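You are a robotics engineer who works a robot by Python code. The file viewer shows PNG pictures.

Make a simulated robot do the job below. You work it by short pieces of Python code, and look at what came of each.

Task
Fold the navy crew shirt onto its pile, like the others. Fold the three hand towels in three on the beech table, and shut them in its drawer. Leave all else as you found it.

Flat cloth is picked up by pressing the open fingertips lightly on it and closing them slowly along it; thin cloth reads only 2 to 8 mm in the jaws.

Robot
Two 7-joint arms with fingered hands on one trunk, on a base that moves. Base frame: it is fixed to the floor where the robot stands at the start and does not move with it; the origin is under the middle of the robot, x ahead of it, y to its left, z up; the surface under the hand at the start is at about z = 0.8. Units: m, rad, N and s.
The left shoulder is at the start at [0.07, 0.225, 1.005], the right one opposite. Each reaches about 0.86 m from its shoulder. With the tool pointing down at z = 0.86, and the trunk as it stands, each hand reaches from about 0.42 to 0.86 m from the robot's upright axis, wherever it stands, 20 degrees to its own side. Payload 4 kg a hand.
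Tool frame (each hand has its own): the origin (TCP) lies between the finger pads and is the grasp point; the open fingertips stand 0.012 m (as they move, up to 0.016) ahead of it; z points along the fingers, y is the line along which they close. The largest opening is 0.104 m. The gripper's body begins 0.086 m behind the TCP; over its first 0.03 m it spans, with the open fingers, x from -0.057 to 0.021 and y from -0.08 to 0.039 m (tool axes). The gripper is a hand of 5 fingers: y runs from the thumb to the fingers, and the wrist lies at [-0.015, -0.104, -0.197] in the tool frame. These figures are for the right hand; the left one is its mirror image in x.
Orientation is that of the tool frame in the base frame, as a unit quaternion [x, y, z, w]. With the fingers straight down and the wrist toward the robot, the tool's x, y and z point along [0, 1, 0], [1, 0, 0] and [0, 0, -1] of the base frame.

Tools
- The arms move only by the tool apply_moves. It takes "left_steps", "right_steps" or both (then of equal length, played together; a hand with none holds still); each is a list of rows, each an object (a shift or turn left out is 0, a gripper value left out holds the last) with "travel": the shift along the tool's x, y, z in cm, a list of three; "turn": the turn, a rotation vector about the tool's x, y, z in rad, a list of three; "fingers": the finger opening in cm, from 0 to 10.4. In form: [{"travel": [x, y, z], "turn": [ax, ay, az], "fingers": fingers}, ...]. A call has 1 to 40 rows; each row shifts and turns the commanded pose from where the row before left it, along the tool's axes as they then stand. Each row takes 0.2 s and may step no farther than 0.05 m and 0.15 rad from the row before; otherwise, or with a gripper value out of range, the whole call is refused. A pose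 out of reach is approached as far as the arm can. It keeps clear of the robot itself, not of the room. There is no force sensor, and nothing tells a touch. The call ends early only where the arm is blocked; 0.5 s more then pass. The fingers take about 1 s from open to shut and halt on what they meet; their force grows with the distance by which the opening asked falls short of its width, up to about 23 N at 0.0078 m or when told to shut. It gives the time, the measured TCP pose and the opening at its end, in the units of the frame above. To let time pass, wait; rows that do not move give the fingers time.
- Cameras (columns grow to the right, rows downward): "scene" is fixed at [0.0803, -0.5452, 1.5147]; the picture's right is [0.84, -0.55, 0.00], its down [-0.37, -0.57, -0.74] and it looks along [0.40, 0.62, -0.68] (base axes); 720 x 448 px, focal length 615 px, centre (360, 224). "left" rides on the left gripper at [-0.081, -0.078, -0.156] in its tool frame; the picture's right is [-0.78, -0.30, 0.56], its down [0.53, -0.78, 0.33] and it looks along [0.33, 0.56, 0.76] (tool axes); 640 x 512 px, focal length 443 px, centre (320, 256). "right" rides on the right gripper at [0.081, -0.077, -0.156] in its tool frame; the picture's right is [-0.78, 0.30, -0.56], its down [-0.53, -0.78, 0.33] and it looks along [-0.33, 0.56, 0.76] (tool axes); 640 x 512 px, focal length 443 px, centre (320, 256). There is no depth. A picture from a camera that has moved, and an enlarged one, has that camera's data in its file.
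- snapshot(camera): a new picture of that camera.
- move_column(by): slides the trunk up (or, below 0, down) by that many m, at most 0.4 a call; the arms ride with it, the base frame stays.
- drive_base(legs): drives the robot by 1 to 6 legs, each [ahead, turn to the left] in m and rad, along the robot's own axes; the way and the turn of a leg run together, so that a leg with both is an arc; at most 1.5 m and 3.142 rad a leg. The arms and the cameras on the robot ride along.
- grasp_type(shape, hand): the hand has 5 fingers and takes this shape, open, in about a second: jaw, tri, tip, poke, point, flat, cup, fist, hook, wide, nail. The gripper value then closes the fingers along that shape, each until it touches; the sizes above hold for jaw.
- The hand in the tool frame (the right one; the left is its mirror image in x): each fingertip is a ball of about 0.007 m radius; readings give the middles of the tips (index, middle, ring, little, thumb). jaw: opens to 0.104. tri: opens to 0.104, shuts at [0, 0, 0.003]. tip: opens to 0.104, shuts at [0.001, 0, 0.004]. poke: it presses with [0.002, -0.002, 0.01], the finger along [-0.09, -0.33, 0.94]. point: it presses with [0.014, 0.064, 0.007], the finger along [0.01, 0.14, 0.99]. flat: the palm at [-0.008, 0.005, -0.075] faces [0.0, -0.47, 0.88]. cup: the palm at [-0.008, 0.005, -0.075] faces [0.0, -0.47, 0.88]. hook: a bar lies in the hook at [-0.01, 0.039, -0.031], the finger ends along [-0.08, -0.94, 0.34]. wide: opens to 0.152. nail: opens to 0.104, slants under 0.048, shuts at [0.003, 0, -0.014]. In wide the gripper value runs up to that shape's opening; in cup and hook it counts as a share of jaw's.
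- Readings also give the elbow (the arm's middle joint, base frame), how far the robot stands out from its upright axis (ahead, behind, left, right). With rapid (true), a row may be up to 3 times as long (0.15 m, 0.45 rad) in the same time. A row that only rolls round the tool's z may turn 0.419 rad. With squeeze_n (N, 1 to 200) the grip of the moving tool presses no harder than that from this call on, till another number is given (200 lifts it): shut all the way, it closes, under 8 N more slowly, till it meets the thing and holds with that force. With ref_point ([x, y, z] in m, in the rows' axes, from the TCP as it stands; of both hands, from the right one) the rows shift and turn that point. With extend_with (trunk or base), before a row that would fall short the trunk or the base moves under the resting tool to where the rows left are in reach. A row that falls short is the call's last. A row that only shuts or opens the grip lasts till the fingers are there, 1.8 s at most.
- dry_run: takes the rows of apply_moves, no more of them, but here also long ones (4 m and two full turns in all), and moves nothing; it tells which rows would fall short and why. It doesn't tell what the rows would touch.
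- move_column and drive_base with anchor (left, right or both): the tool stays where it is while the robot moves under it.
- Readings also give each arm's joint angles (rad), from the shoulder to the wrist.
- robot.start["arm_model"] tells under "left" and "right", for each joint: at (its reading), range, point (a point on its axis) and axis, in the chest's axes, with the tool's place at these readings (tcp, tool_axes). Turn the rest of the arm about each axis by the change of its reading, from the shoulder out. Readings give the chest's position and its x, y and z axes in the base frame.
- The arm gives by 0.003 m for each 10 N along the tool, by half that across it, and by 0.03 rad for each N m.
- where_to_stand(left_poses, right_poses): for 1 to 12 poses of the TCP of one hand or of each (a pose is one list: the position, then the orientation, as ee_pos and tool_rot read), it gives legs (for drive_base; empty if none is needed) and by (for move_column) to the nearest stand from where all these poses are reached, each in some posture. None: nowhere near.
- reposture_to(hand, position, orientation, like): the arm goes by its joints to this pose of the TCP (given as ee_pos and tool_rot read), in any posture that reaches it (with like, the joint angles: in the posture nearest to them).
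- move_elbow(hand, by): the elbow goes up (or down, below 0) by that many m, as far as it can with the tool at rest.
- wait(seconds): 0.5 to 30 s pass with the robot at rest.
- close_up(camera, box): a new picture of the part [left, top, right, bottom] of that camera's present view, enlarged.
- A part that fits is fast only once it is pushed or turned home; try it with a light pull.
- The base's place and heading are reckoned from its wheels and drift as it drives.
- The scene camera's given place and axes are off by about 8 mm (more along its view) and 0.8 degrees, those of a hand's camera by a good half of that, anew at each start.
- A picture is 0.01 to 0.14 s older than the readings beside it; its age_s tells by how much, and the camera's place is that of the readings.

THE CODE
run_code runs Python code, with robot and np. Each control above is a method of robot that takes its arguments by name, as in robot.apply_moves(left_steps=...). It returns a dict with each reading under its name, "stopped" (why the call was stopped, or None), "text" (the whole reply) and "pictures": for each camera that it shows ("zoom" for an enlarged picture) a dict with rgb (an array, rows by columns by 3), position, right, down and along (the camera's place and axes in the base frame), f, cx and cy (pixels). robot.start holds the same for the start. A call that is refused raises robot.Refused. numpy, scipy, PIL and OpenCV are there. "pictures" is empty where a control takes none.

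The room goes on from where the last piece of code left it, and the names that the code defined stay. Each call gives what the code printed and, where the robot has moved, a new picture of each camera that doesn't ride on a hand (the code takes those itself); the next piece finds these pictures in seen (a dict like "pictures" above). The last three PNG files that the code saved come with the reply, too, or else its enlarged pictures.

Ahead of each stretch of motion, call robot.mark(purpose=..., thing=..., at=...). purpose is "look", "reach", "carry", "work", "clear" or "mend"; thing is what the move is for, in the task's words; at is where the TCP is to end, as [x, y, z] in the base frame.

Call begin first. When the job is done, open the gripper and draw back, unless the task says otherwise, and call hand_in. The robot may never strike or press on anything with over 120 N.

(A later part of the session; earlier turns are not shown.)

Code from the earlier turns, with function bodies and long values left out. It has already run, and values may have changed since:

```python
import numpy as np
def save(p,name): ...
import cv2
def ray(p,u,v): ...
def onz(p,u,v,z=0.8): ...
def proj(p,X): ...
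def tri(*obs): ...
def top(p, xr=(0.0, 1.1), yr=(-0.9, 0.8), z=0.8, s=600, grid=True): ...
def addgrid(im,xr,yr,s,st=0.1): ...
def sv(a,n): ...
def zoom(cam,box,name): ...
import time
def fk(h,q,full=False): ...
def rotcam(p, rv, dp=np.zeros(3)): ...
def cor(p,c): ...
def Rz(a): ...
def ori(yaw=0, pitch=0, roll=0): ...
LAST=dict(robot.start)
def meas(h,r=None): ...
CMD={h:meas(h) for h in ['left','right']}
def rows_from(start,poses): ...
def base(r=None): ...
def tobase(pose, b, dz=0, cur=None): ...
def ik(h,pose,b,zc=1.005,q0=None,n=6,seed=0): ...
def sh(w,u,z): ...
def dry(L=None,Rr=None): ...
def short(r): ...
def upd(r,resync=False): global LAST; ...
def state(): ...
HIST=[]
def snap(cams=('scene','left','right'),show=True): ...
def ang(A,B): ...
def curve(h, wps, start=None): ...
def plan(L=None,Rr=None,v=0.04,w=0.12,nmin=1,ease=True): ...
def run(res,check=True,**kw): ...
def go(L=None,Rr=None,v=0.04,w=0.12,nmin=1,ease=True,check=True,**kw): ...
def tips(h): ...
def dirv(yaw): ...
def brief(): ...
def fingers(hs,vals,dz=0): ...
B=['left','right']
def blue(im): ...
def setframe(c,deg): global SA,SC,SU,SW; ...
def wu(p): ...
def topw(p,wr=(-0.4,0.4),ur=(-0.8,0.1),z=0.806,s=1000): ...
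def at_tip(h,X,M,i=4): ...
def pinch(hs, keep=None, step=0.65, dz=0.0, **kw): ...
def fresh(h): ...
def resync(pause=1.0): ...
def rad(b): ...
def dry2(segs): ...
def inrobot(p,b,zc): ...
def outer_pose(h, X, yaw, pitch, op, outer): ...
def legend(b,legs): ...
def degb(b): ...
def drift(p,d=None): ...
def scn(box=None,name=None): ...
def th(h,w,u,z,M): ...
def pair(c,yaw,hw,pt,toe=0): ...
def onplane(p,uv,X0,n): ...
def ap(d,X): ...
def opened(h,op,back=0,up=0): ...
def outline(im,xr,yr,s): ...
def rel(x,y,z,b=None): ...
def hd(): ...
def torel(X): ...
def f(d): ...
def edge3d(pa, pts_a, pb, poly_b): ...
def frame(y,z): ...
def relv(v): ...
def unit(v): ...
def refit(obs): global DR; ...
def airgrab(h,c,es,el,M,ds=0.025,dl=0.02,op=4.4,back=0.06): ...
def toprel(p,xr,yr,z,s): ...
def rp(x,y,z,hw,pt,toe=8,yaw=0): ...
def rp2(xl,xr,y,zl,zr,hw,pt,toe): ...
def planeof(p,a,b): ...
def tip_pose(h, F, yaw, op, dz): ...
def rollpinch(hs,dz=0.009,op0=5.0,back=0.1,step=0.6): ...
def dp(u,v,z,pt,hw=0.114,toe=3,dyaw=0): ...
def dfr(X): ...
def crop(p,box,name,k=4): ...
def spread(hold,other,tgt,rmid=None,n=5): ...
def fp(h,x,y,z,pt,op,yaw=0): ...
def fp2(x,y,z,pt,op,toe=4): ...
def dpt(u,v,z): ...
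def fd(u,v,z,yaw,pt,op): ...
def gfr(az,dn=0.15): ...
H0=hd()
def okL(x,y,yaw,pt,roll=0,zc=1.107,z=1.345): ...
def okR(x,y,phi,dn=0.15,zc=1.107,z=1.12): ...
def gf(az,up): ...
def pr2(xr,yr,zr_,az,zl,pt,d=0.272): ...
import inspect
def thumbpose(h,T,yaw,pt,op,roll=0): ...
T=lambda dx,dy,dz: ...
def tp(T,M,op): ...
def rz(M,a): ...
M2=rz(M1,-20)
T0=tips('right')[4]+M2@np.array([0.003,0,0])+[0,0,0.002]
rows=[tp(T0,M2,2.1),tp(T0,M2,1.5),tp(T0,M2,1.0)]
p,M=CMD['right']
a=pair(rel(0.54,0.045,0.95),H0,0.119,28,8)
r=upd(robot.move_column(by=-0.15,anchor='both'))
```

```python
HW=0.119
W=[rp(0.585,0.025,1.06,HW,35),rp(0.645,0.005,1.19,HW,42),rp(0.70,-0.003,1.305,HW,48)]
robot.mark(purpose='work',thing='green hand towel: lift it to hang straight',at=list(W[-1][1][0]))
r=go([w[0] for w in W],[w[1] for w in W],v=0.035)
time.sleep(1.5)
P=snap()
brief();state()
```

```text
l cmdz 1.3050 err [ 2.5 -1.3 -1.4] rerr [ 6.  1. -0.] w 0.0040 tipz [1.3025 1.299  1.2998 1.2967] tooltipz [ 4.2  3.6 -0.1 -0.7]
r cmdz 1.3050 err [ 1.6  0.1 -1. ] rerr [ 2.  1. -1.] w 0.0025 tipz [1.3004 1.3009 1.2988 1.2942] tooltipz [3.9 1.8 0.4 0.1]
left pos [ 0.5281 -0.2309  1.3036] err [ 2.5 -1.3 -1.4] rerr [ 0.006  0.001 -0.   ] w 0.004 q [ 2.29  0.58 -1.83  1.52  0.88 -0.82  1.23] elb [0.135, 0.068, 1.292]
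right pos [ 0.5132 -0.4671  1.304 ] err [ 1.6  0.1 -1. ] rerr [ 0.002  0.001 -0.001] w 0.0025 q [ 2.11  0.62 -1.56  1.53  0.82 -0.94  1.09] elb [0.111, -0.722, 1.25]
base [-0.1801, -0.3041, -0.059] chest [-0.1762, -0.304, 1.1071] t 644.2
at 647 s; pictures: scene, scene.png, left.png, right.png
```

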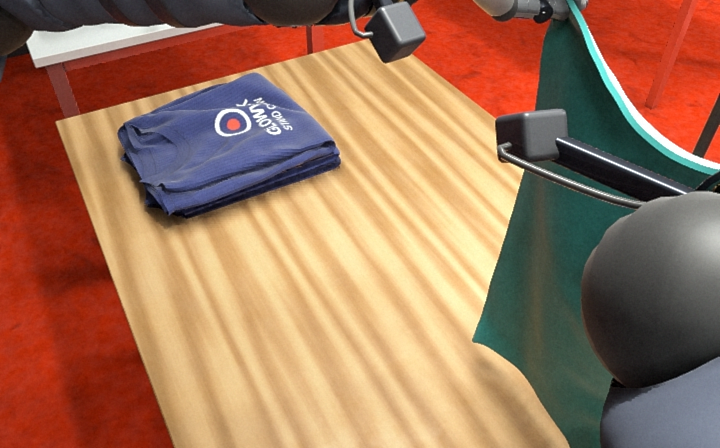

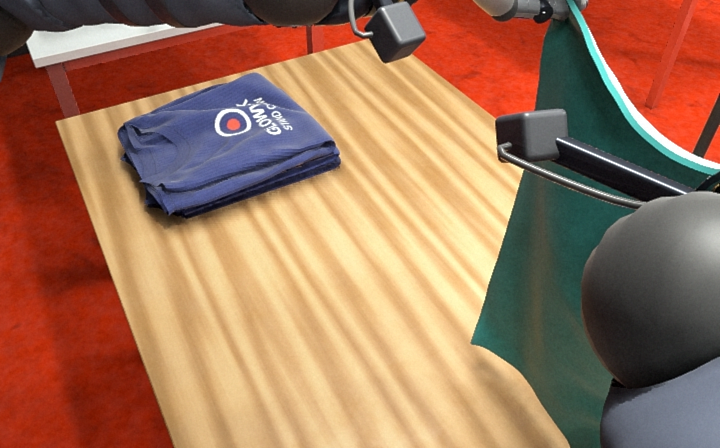

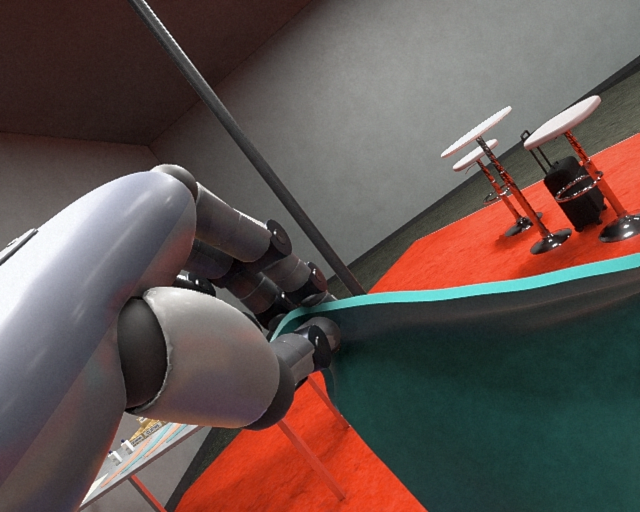

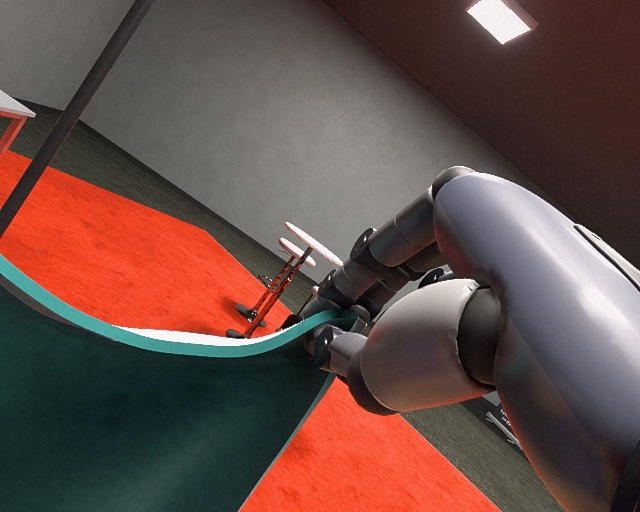

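```python
W=[rp(0.80,-0.003,1.298,HW,51),rp(0.838,-0.003,1.278,HW,52)]
robot.mark(purpose='work',thing='green hand towel: lay it out flat',at=list(W[-1][1][0]))
r=go([w[0] for w in W],[w[1] for w in W],v=0.025)
time.sleep(1.5)
P=snap(('scene',))
brief()
```

```text
l cmdz 1.2780 err [ 2.3 -1.2 -1.9] rerr [ 7.  4. -3.] w 0.0040 tipz [1.2757 1.272  1.2725 1.2691] tooltipz [ 4.2  3.6 -0.1 -0.7]
r cmdz 1.2780 err [ 1.3 -1.  -1.4] rerr [ 1.  6. -5.] w 0.0025 tipz [1.2735 1.2739 1.2716 1.2666] tooltipz [3.9 1.8 0.4 0.1]
at 652 s; pictures: scene, scene.png
```

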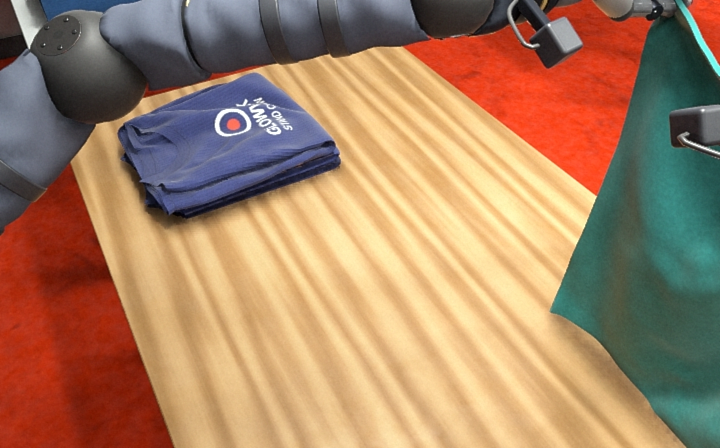

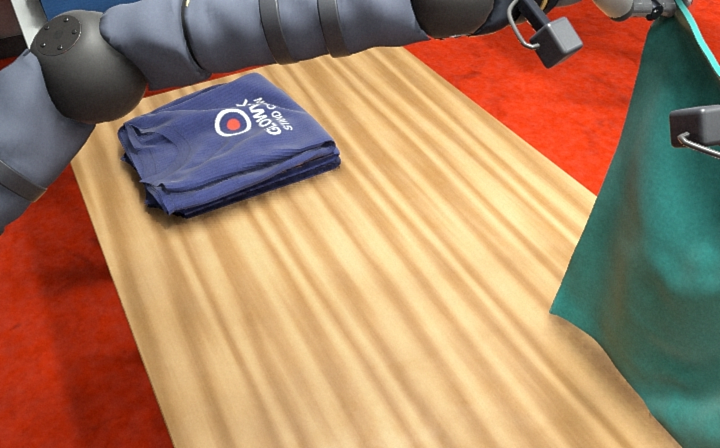

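```python
W=[rp(0.835,-0.003,1.235,HW,50),rp(0.72,-0.003,1.14,HW,38),rp(0.58,-0.003,1.03,HW,18)]
robot.mark(purpose='work',thing='green hand towel: lay it out flat',at=list(W[-1][1][0]))
r=go([w[0] for w in W],[w[1] for w in W],v=0.03)
time.sleep(0.5)
P=snap()
brief()
```

```text
l cmdz 1.0300 err [ 1.4  0.  -1.3] rerr [4. 4. 4.] w 0.0040 tipz [1.021  1.0222 1.0231 1.0222] tooltipz [ 4.3  1.7 -0.1 -0.7]
r cmdz 1.0300 err [ 0.7  0.4 -1. ] rerr [ 2.  2. -6.] w 0.0025 tipz [1.0208 1.0224 1.0224 1.0208] tooltipz [3.9 1.8 0.4 0.1]
at 658 s; pictures: scene, scene.png, left.png, right.png
```

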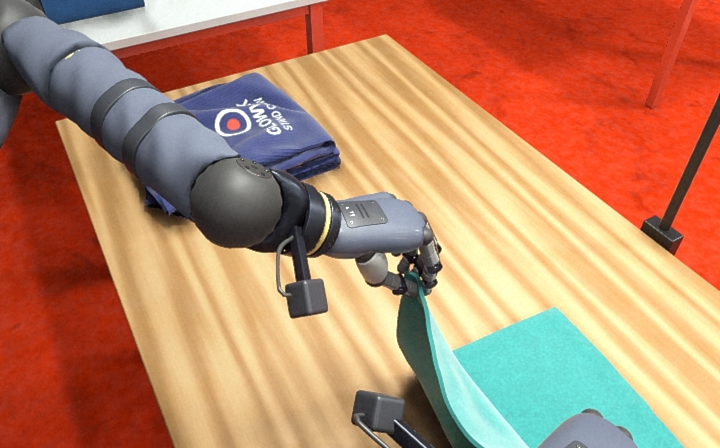

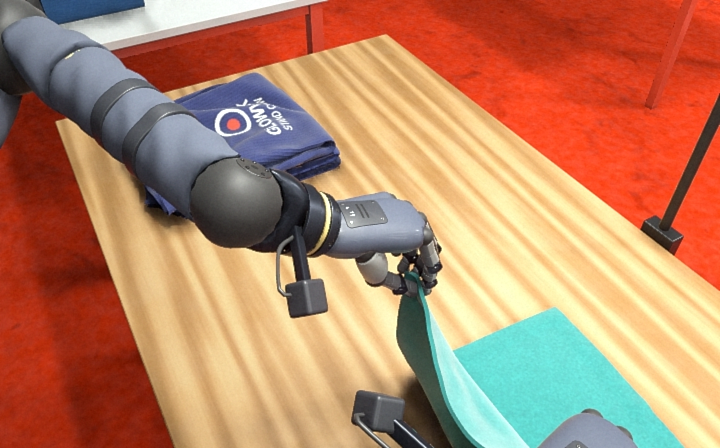

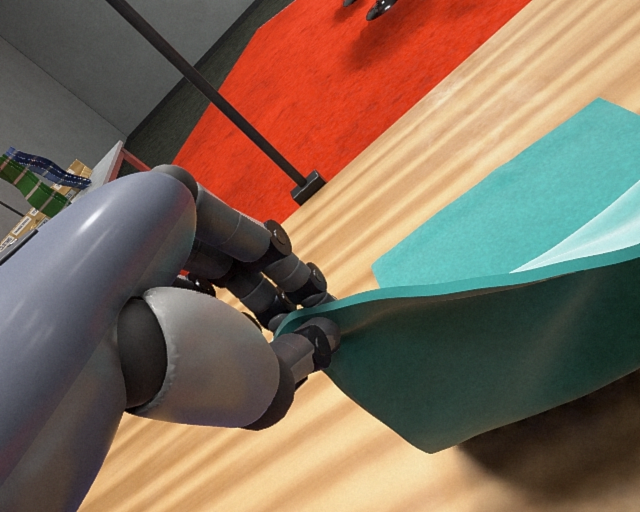

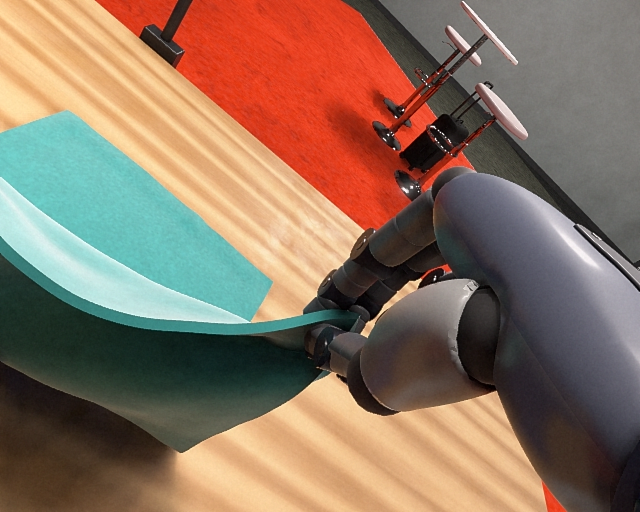

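```python
print('L',torel(onz(P['left'],372,266,0.805)),torel(onz(P['left'],600,98,0.805)))
print('R',torel(onz(P['right'],68,110,0.805)),torel(onz(P['right'],272,284,0.805)))
print(torel(tri((P['left'],372,266),(P['right'],68,110))[0]),torel(tri((P['left'],600,98),(P['right'],272,284))[0]))
W=[rp(0.47,-0.003,0.965,HW,0),rp(0.414,-0.003,0.945,HW,-12)]
robot.mark(purpose='work',thing='green hand towel: lay it out flat',at=list(W[-1][1][0]))
r=go([w[0] for w in W],[w[1] for w in W],v=0.03)
time.sleep(0.5)
P=snap()
brief();state()
```

```text
L [0.864 0.136 0.805] [ 0.849 -0.164  0.805]
R [0.868 0.138 0.805] [ 0.845 -0.156  0.805]
[0.863 0.136 0.807] [ 0.824 -0.151  0.825]
l cmdz 0.9450 err [ 1.2 -0.1 -0.3] rerr [7. 8. 0.] w 0.0040 tipz [0.9311 0.9346 0.9371 0.9385] tooltipz [ 4.3  1.7 -0.1 -0.7]
r cmdz 0.9450 err [ 0.5  0.9 -0.1] rerr [-2.  2. -6.] w 0.0024 tipz [0.9324 0.9347 0.937  0.9375] tooltipz [3.9 1.8 0.4 1.2]
left pos [ 0.2413 -0.2128  0.9447] err [ 1.2 -0.1 -0.3] rerr [0.007 0.008 0.   ] w 0.004 q [ 2.09  0.74 -1.93  2.28  1.42 -1.25  1.42] elb [0.144, 0.113, 1.227]
right pos [ 0.2266 -0.4494  0.9449] err [ 0.5  0.9 -0.1] rerr [-0.002  0.002 -0.006] w 0.0024 q [ 1.87  0.81 -1.69  2.3   1.35 -1.42  1.39] elb [0.099, -0.771, 1.176]
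base [-0.18, -0.3041, -0.059] chest [-0.176, -0.3036, 1.1074] t 660.2
at 660 s; pictures: scene, scene.png, left.png, right.png
```

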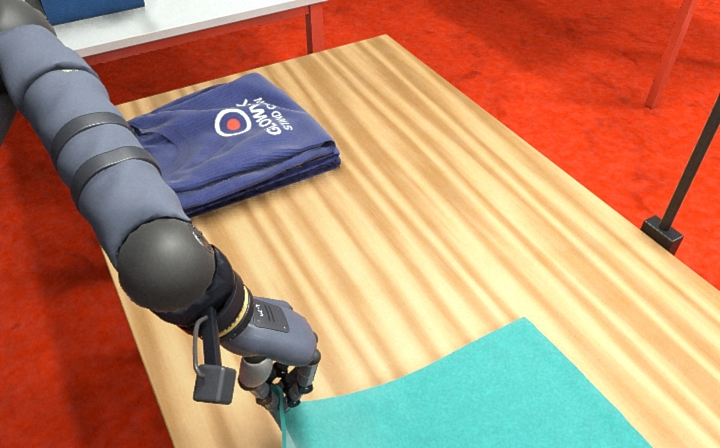

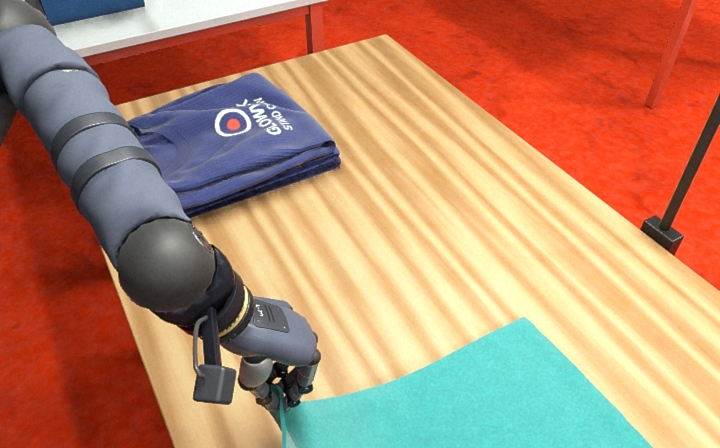

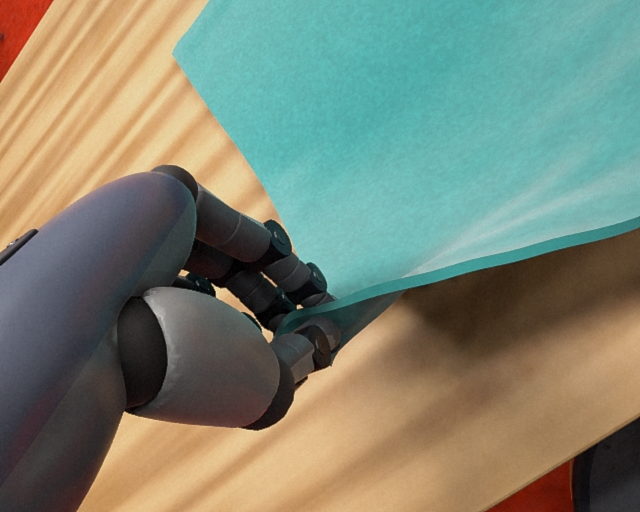

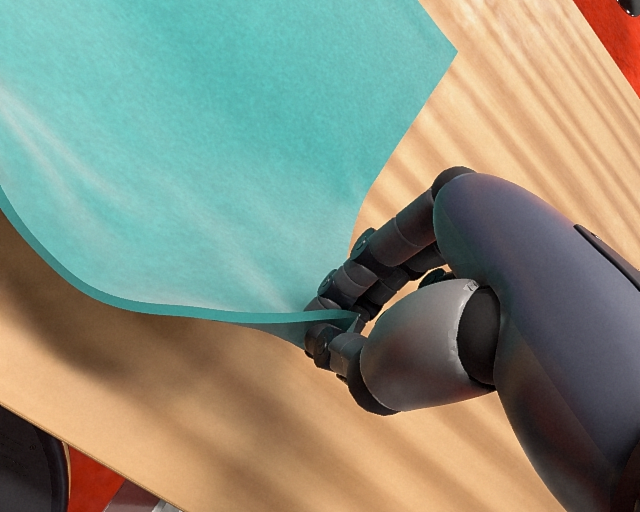

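```python
FL=torel(onz(P['left'],173,54,0.805));FR=torel(onz(P['right'],458,52,0.805))
print(FL,FR,np.linalg.norm(FL-FR))
print('left edge',[torel(onz(P['left'],u,v,0.805)) for u,v in [(200,98),(225,133)]])
print('right edge',[torel(onz(P['right'],u,v,0.805)) for u,v in [(430,95),(400,143)]])
print('far edge',torel(onz(P['left'],209,1,0.805)),torel(onz(P['right'],419,1,0.805)))
toprel_src=inspect.getsource(toprel);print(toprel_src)
```

```text
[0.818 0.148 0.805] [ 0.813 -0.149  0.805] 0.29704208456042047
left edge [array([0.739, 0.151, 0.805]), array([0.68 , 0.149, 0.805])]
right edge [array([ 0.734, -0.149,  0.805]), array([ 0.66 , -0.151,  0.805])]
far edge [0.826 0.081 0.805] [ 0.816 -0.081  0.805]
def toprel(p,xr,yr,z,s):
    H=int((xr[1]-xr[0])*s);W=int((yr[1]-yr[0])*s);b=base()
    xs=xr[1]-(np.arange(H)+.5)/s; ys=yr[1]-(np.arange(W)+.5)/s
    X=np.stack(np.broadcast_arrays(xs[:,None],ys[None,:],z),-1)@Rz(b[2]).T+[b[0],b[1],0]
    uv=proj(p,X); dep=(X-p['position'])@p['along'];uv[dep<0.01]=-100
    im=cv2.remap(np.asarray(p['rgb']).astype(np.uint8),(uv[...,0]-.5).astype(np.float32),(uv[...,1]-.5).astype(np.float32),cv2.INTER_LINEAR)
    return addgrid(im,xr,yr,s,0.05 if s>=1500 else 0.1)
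at 660 s; pictures: none, as the robot has not moved
```

```python
cur=P['right']['position'];idx=[]
for i,Hh in enumerate(HIST):
    if 'right' in Hh and 'left' in Hh and np.linalg.norm(Hh['right']['position']-cur)<0.05 and np.dot(Hh['right']['along'],P['right']['along'])>0.98:
        idx.append(i);print(i,Hh['right']['position'].round(3))
rows_=[]
for i in idx[-3:]:
    rows_.append(np.hstack([np.asarray(HIST[i][c]['rgb'])[230:420,200:440] for c in ('left','right')]))
im=np.vstack(rows_).astype(np.uint8);sv(cv2.resize(im,None,fx=2,fy=2,interpolation=cv2.INTER_CUBIC),'a.png')
```

```text
62 [ 0.18  -0.339  1.113]
103 [ 0.177 -0.363  1.113]
160 [ 0.178 -0.372  1.112]
at 660 s; pictures: a.png
```

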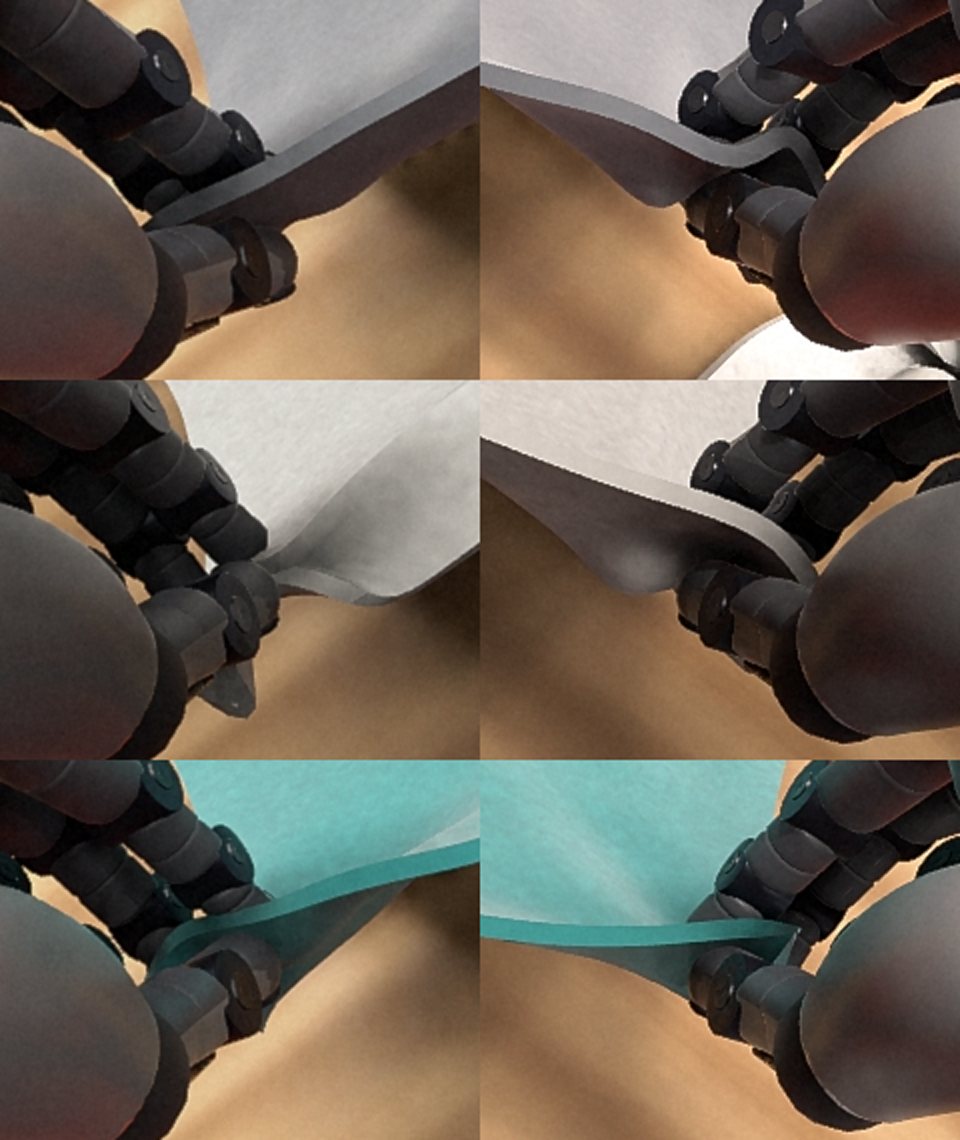

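```python
xf=0.817
for xx in [0.80,0.817]:
  for h,s in [('left',1),('right',-1)]:
    po=outer_pose(h,rel(xx+0.010,s*0.119,0.8058),hd()-2*s,-0.3,5.0,'fingers')
    p,M=po;w=p+M@np.array([-0.015*(-s),-0.104,-0.197]);sh=rel(0.074,s*0.225,1.107)
    print(xx,h,torel(p),np.linalg.norm(w-sh).round(3),ik(h,po,base(),1.107,LAST[h+'_joint angles'])[1:])
```

```text
0.8 left [0.778 0.118 0.81 ] 0.616 (np.float64(1.9229626863835638e-16), np.float64(0.5249419498664252))
0.8 right [ 0.778 -0.118  0.81 ] 0.616 (np.float64(1.1539219668863827e-13), np.float64(0.4999999999515268))
0.817 left [0.795 0.118 0.81 ] 0.633 (np.float64(4.226780647440251e-05), np.float64(0.34030666731449705))
0.817 right [ 0.795 -0.118  0.81 ] 0.633 (np.float64(4.3479052414318865e-05), np.float64(0.337617612783347))
at 660 s; pictures: none, as the robot has not moved
```

```python
W=[rp(0.397,-0.003,0.945,HW,-12)]
robot.mark(purpose='work',thing='green hand towel: lay it out flat',at=list(W[-1][1][0]))
r=go([w[0] for w in W],[w[1] for w in W],v=0.01)
time.sleep(0.5)
P=snap(('left','right'))
def green(p):
    a=np.asarray(p['rgb']).astype(int);return ((a[...,1]-a[...,0]>25)&(a[...,2]-a[...,0]>20))
mL=green(P['left']);mR=green(P['right'])
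ys,xs=np.nonzero(mL[:150,100:400]);k=xs.argmin();print(xs[k]+100,ys[k]);FL=torel(onz(P['left'],xs[k]+100,ys[k]+.5,0.805))
ys,xs=np.nonzero(mR[:150,300:560]);k=xs.argmax();print(xs[k]+301,ys[k]);FR=torel(onz(P['right'],xs[k]+301,ys[k]+.5,0.805))
print(FL,FR);brief()
```

```text
173 54
456 51
[0.8   0.149 0.805] [ 0.794 -0.146  0.805]
l cmdz 0.9450 err [ 1.  -0.2 -0.9] rerr [ 7.  5. -0.] w 0.0040 tipz [0.9305 0.9341 0.9365 0.9379] tooltipz [ 4.3  1.7 -0.1 -0.7]
r cmdz 0.9450 err [ 0.6  0.5 -0.3] rerr [-3.  0. -5.] w 0.0024 tipz [0.9322 0.9345 0.9368 0.9373] tooltipz [3.9 1.8 0.4 1.2]
at 662 s; pictures: scene, left.png, right.png
```

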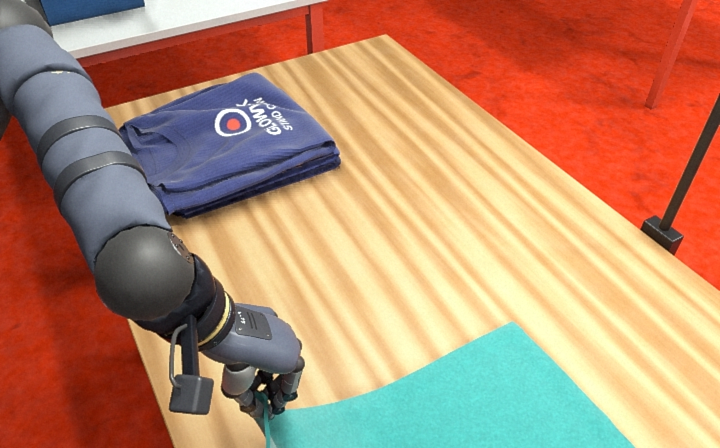

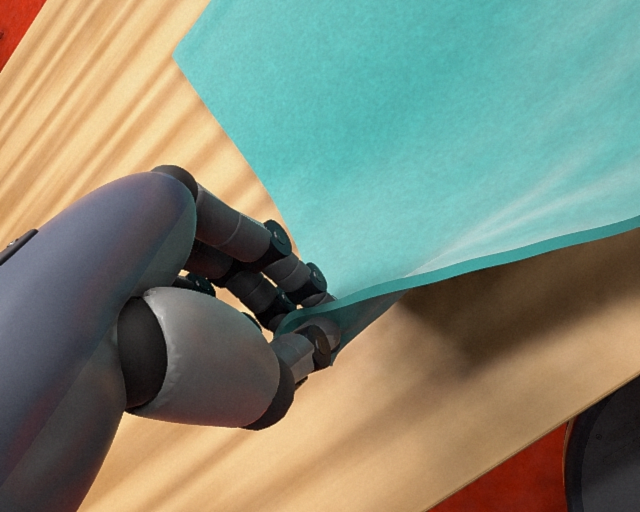

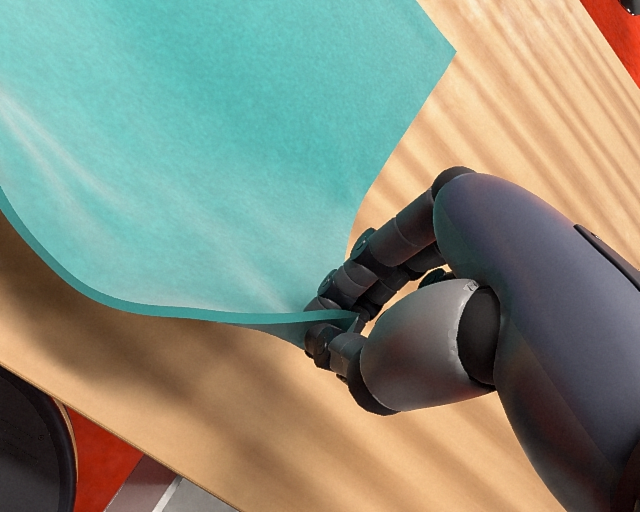

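```python
xf=0.799;xn=xf-0.319;xe=xn+0.149
W=[rp(xn-0.015,-0.003,0.943,0.119,-16),rp(xn+0.05,-0.003,0.913,0.120,-26,7),rp(xe-0.040,-0.002,0.868,0.122,-38,5),rp(xe-0.019,-0.002,0.832,0.123,-46,4)]
robot.mark(purpose='work',thing='green hand towel: fold the near third over',at=list(W[-1][1][0]))
r=go([w[0] for w in W],[w[1] for w in W],v=0.025)
time.sleep(0.5)
P=snap()
brief();state()
```

```text
l cmdz 0.8320 err [ 0.6  0.8 -0.6] rerr [1. 1. 1.] w 0.0040 tipz [0.8134 0.8183 0.8216 0.8252] tooltipz [ 4.3  1.7 -0.1 -0.7]
r cmdz 0.8320 err [ 0.  -0.1 -1. ] rerr [-2. -1. -1.] w 0.0024 tipz [0.8142 0.8178 0.8217 0.8258] tooltipz [4.6 1.8 0.4 1.2]
left pos [ 0.4366 -0.2185  0.8314] err [ 0.6  0.8 -0.6] rerr [0.001 0.001 0.001] w 0.004 q [ 1.57  0.15 -1.91  0.66  1.91 -1.51  0.4 ] elb [0.237, -0.073, 1.101]
right pos [ 0.4215 -0.465   0.831 ] err [ 0.  -0.1 -1. ] rerr [-0.002 -0.001 -0.001] w 0.0024 q [ 1.52  0.18 -1.74  0.68  1.74 -1.56  0.43] elb [0.205, -0.592, 1.088]
base [-0.1801, -0.3041, -0.059] chest [-0.1766, -0.3039, 1.1078] t 665.0
at 665 s; pictures: scene, scene.png, left.png, right.png
```

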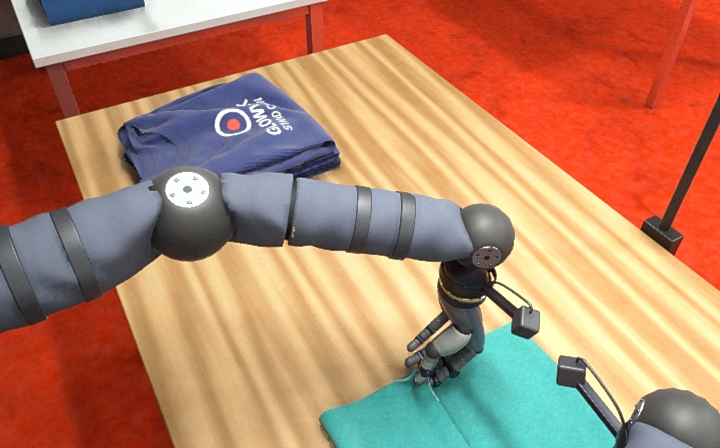

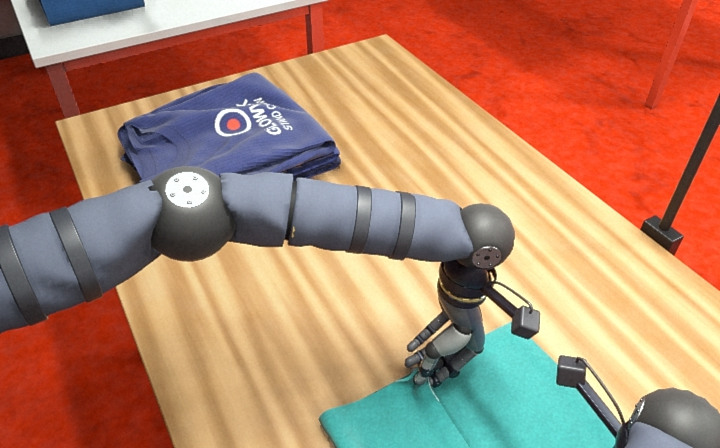

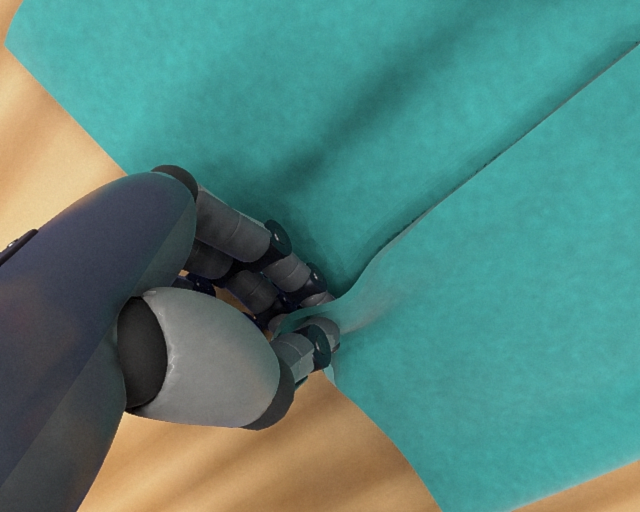

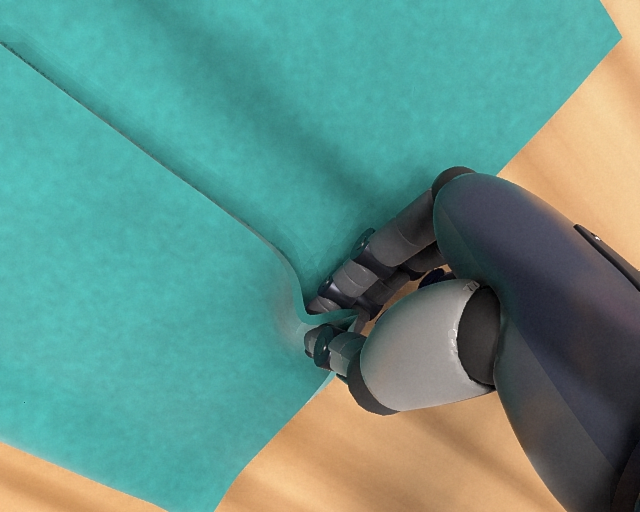

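```python
print('far',torel(onz(P['left'],5,45,0.805)),torel(onz(P['right'],622,38,0.805)))
print('hem',[torel(onz(P['left'],u,v,0.812)) for u,v in [(638,43),(500,155),(420,216)]],[torel(onz(P['right'],u,v,0.812)) for u,v in [(2,43),(140,152),(250,229)]])
print('fold',[torel(onz(P['left'],u,v,0.812)) for u,v in [(638,459),(512,510)]],[torel(onz(P['right'],u,v,0.812)) for u,v in [(2,440),(165,510)]])
print('sides',[torel(onz(P['left'],u,v,0.812)) for u,v in [(440,510),(390,440),(345,397)]],torel(onz(P['left'],122,172,0.805)),[torel(onz(P['right'],u,v,0.812)) for u,v in [(214,510),(250,463),(310,402)]],torel(onz(P['right'],500,174,0.805)))
```

```text
far [0.797 0.152 0.805] [ 0.795 -0.148  0.805]
hem [array([ 0.624, -0.033,  0.812]), array([0.622, 0.022, 0.812]), array([0.622, 0.06 , 0.812])] [array([0.625, 0.03 , 0.812]), array([ 0.624, -0.024,  0.812]), array([ 0.626, -0.076,  0.812])]
fold [array([0.471, 0.055, 0.812]), array([0.473, 0.118, 0.812])] [array([ 0.481, -0.052,  0.812]), array([ 0.483, -0.136,  0.812])]
sides [array([0.491, 0.149, 0.812]), array([0.54 , 0.142, 0.812]), array([0.573, 0.144, 0.812])] [0.724 0.153 0.805] [array([ 0.495, -0.158,  0.812]), array([ 0.529, -0.154,  0.812]), array([ 0.575, -0.155,  0.812])] [ 0.718 -0.15   0.805]
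at 665 s; pictures: none, as the robot has not moved
```

```python
a=rp(0.613,0.003,0.8315,0.123,-46,4)
robot.mark(purpose='work',thing='green hand towel: fold the near third over',at=list(a[1][0]))
r=go([a[0]],[a[1]],v=0.01)
robot.mark(purpose='clear',thing='green hand towel: let go of the first fold',at=list(rp(0.76,0.002,0.862,0.119,-3,2)[1][0]))
res={}
for h in B:
    p,M=CMD[h];res[h]=[(p-0.005*M[:,1],M,1.4),(p-0.0095*M[:,1],M,2.4),(p-0.0095*M[:,1],M,None)]
r=run(res,check=False)
W=[rp(0.627,0.003,0.8325,0.123,-39,4),rp(0.657,0.003,0.836,0.122,-30,4),rp(0.705,0.002,0.856,0.121,-17,3),rp(0.76,0.002,0.862,0.119,-3,2)]
ops=[2.4,2.4,3.2,5.0]
r=go([w[0]+(o,) for w,o in zip(W,ops)],[w[1]+(o,) for w,o in zip(W,ops)],v=0.02)
time.sleep(0.8)
P=snap()
brief()
```

```text
l cmdz 0.8620 err [ 0.7  0.9 -2.4] rerr [6. 4. 3.] w 0.0488 tipz [0.8462 0.8473 0.8499 0.8514] tooltipz [4.5 3.6 1.  3.1]
r cmdz 0.8620 err [ 0.5 -0.1 -1.7] rerr [-2.  3.  0.] w 0.0493 tipz [0.8475 0.8468 0.8514 0.8523] tooltipz [4.  4.8 0.2 2.8]
at 670 s; pictures: scene, scene.png, left.png, right.png
```

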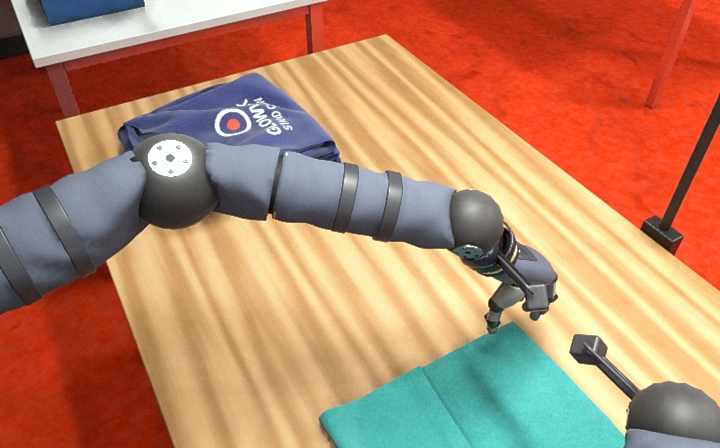

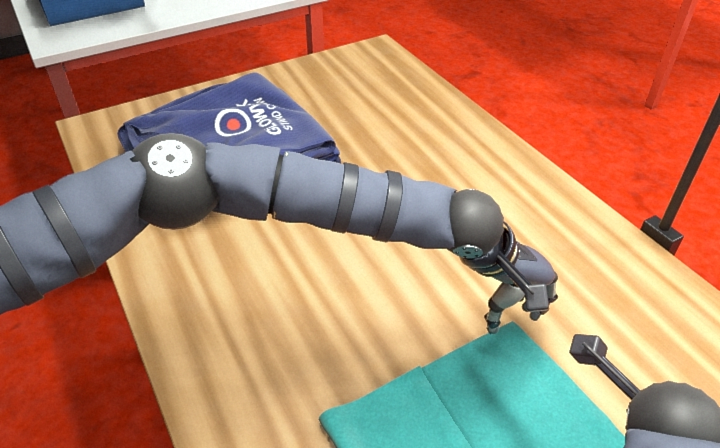

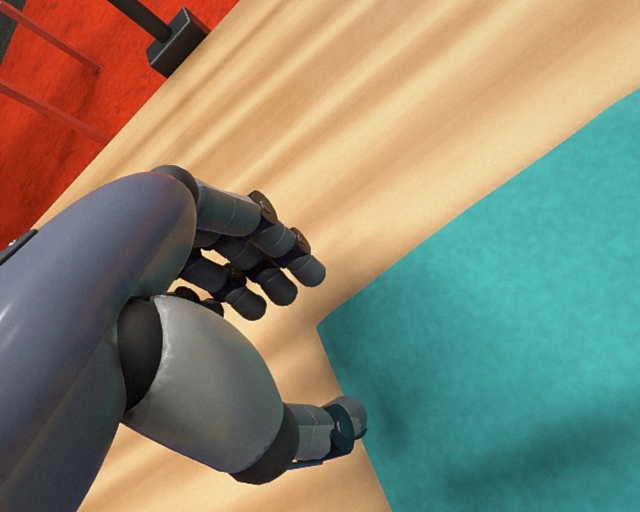

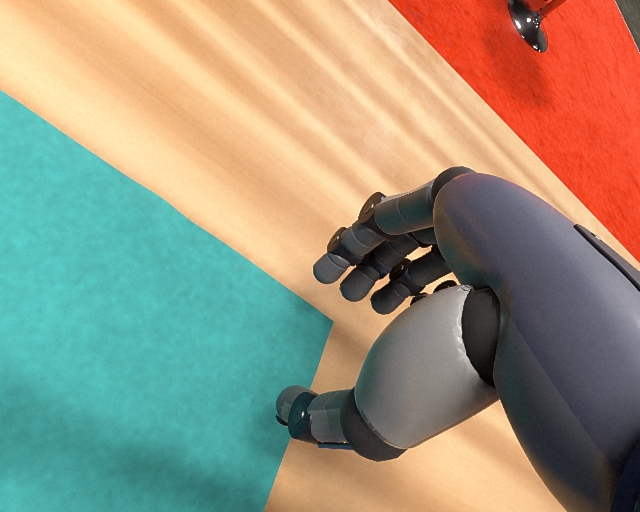

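```python
FL=torel(onz(P['left'],316,326,0.805));FR=torel(onz(P['right'],334,321,0.805));print(FL,FR)
print([torel(onz(P['left'],u,v,0.805)) for u,v in [(360,291),(420,245),(638,88)]],[torel(onz(P['right'],u,v,0.805)) for u,v in [(290,291),(230,249),(2,91)]])
```

```text
[0.793 0.149 0.805] [ 0.8   -0.149  0.805]
[array([0.795, 0.116, 0.805]), array([0.798, 0.074, 0.805]), array([ 0.801, -0.046,  0.805])] [array([ 0.8  , -0.116,  0.805]), array([ 0.801, -0.075,  0.805]), array([0.802, 0.05 , 0.805])]
at 670 s; pictures: none, as the robot has not moved
```

```python
G={'left':outer_pose('left',rel(0.796+0.010,0.120,0.8058),hd()-2,-0.3,5.0,'fingers'),'right':outer_pose('right',rel(0.800+0.010,-0.120,0.8058),hd()+2,-0.3,5.0,'fingers')}
robot.mark(purpose='reach',thing='green hand towel, far corners',at=list(G['right'][0]))
up=lambda g,d:(g[0]+[0,0,d],g[1],5.0)
r=go([up(G['left'],0.018),up(G['left'],0)],[up(G['right'],0.018),up(G['right'],0)],v=0.015)
time.sleep(0.4)
brief()
P=snap(('left','right'))
```

```text
l cmdz 0.8102 err [-0.   0.3  3.6] rerr [1. 2. 2.] w 0.0493 tipz [0.8021 0.8023 0.8056 0.8039] tooltipz [4.5 4.3 1.  3.1]
r cmdz 0.8102 err [-0.6 -0.4  3.7] rerr [ 4.  2. -1.] w 0.0492 tipz [0.8027 0.8018 0.8064 0.8044] tooltipz [4.  4.8 0.2 2.7]
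at 671 s; pictures: scene, left.png, right.png
```

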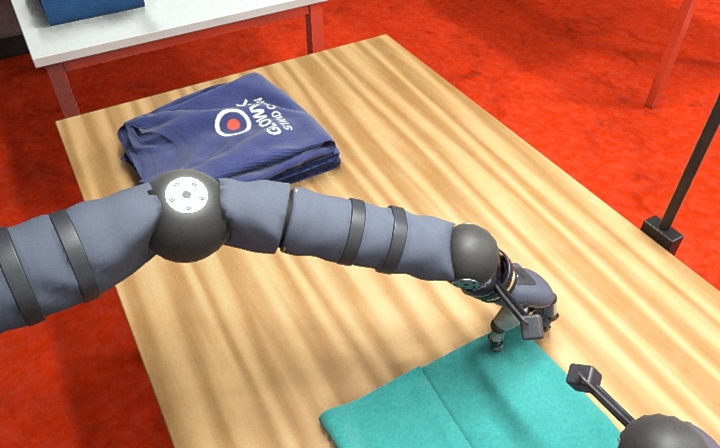

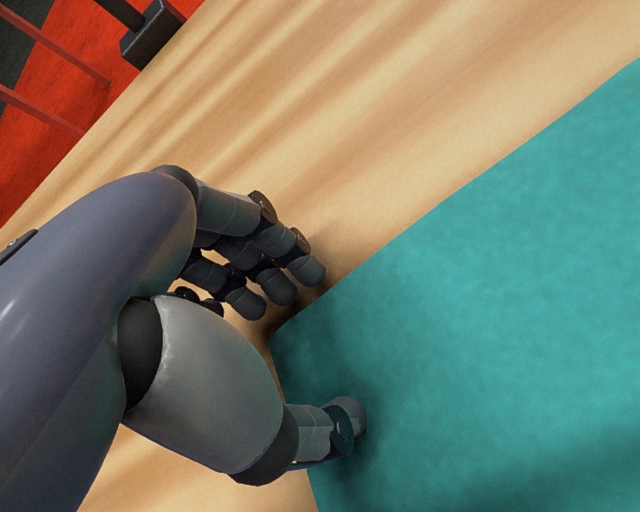

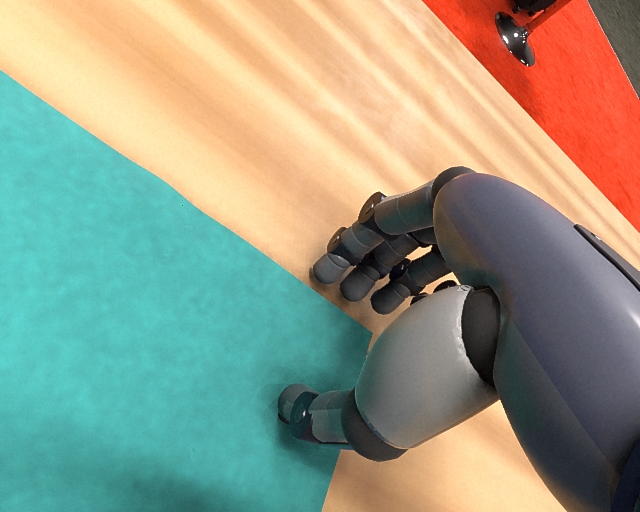

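```python
robot.mark(purpose='reach',thing='green hand towel, far corners',at=list(CMD['right'][0]))
r=pinch(B,{'left':-0.8,'right':-0.8})
time.sleep(0.3)
brief()
print(torel(CMD['left'][0]),torel(CMD['right'][0]))
P=snap(('left','right'))
```

```text
l cmdz 0.8102 err [ 1.6 -0.6  3.5] rerr [-5. -6.  2.] w 0.0087 tipz [0.8019 0.8032 0.8051 0.808 ] tooltipz [ 4.8  3.5  1.5 -1.3]
r cmdz 0.8102 err [0.9 0.2 3.2] rerr [ 6. -5.  1.] w 0.0093 tipz [0.8021 0.8028 0.8062 0.8077] tooltipz [ 4.3  3.5  0.  -1.3]
[0.756 0.119 0.81 ] [ 0.76  -0.119  0.81 ]
at 674 s; pictures: scene, left.png, right.png
```

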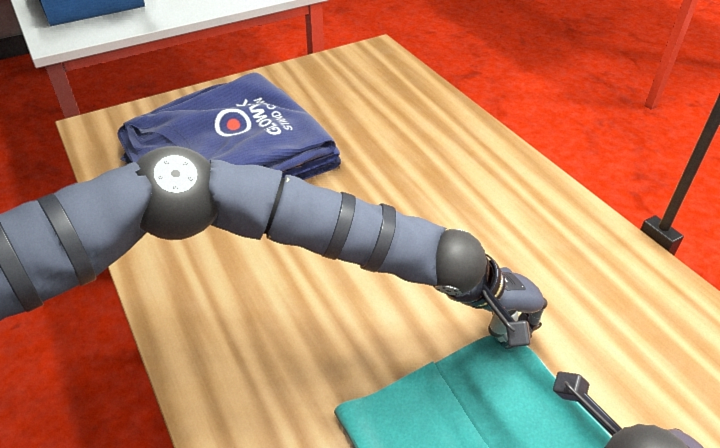

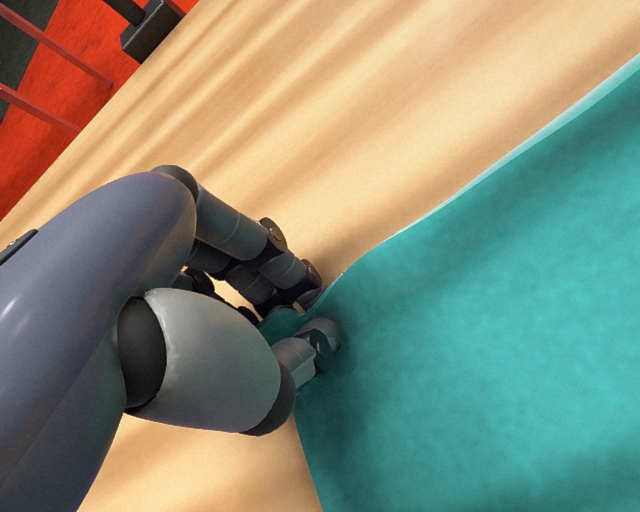

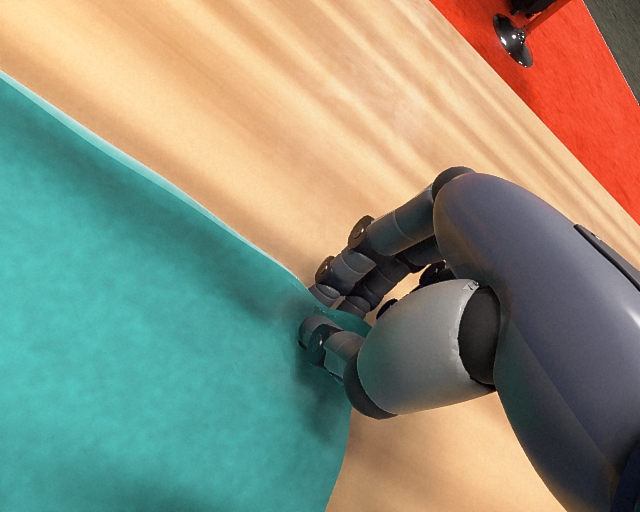

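```python
for a_,b_ in [((322,415),(336,408)),((420,366),(436,362))]:
    print(torel(onz(HIST[-3]['scene'],*a_,0.81)),torel(onz(HIST[-3]['scene'],*b_,0.81)))
W=[rp(0.757,0,0.825,0.119,0,-1),rp(0.745,0,0.86,0.119,4,0),rp(0.71,0,0.892,0.119,10,1)]
robot.mark(purpose='work',thing='green hand towel: fold the far third over',at=list(rp(0.577,0,0.838,0.119,48)[1][0]))
r=go([w[0] for w in W],[w[1] for w in W],v=0.014)
time.sleep(0.5)
P=snap()
brief()
```

```text
[0.424 0.148 0.81 ] [0.443 0.148 0.81 ]
[0.57  0.147 0.81 ] [0.593 0.142 0.81 ]
l cmdz 0.8920 err [ 0.9  1.  -1.2] rerr [ 3.  3. -0.] w 0.0076 tipz [0.8821 0.8815 0.8841 0.8845] tooltipz [ 4.5  4.1  0.6 -0.9]
r cmdz 0.8920 err [ 0.3  0.3 -0.9] rerr [-2.  5.  0.] w 0.0040 tipz [0.8813 0.8822 0.8846 0.8846] tooltipz [ 5.2  3.8  0.2 -0.8]
at 677 s; pictures: scene, scene.png, left.png, right.png
```

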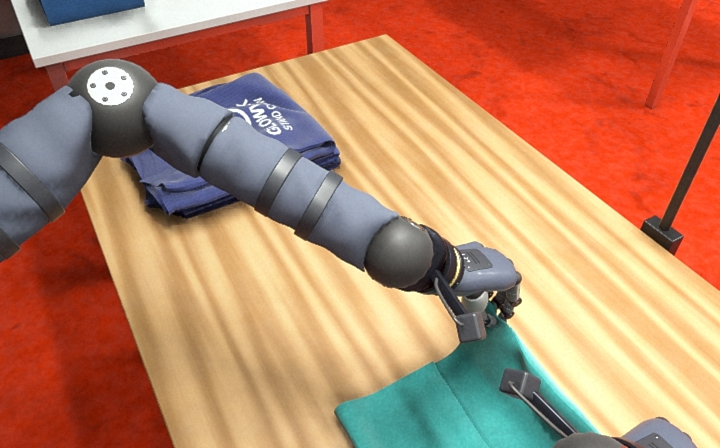

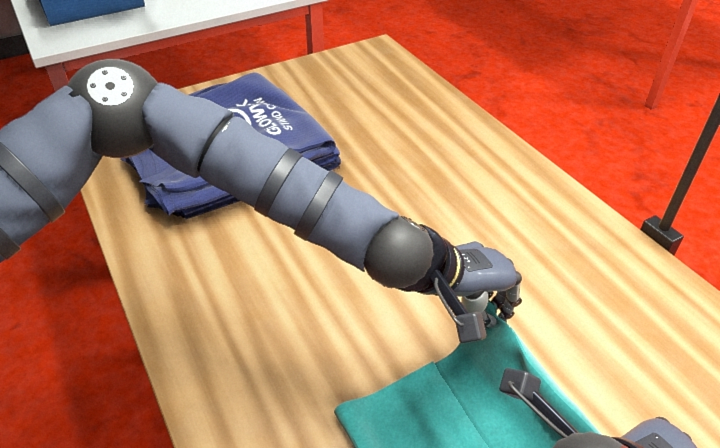

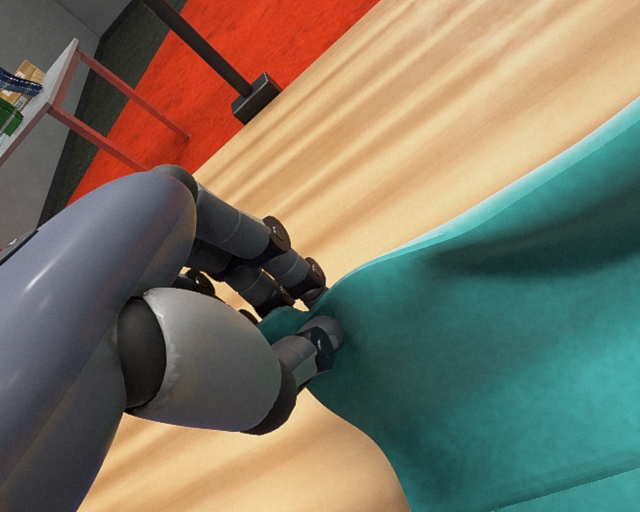

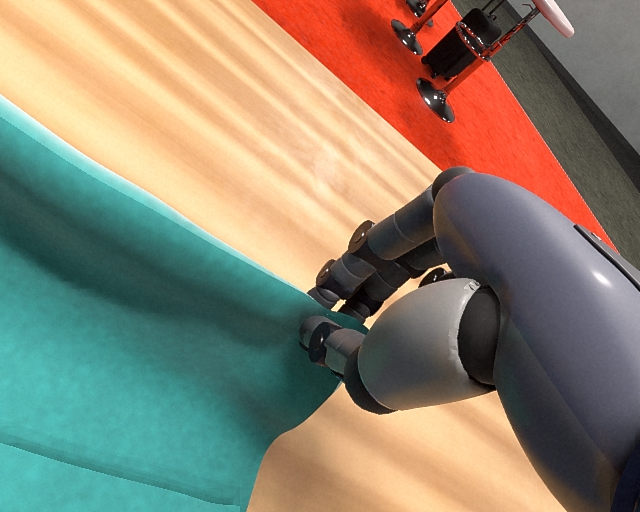

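```python
print([torel(onz(P['left'],u,v,0.811)) for u,v in [(497,510),(638,464)]],[torel(onz(P['right'],u,v,0.811)) for u,v in [(2,443),(120,476),(237,505)]])
W=[rp(0.665,0,0.903,0.119,20,2),rp(0.62,0,0.887,0.119,33,2),rp(0.59,0,0.862,0.119,43,2),rp(0.577,0,0.838,0.119,48,2)]
robot.mark(purpose='work',thing='green hand towel: fold the far third over',at=list(W[-1][1][0]))
r=go([w[0] for w in W],[w[1] for w in W],v=0.018)
time.sleep(0.5)
P=snap()
brief()
```

```text
[array([0.644, 0.103, 0.811]), array([0.64 , 0.045, 0.811])] [array([ 0.647, -0.04 ,  0.811]), array([ 0.652, -0.087,  0.811]), array([ 0.66 , -0.144,  0.811])]
l cmdz 0.8380 err [ 1.1  0.9 -0.5] rerr [8. 5. 4.] w 0.0070 tipz [0.838  0.8355 0.8338 0.833 ] tooltipz [ 4.8  4.7  0.6 -2.1]
r cmdz 0.8380 err [-0.1  0.2 -0.8] rerr [ 0.  8. -4.] w 0.0040 tipz [0.8368 0.8348 0.8329 0.8288] tooltipz [5.2 4.7 0.2 0.3]
at 680 s; pictures: scene, scene.png, left.png, right.png
```

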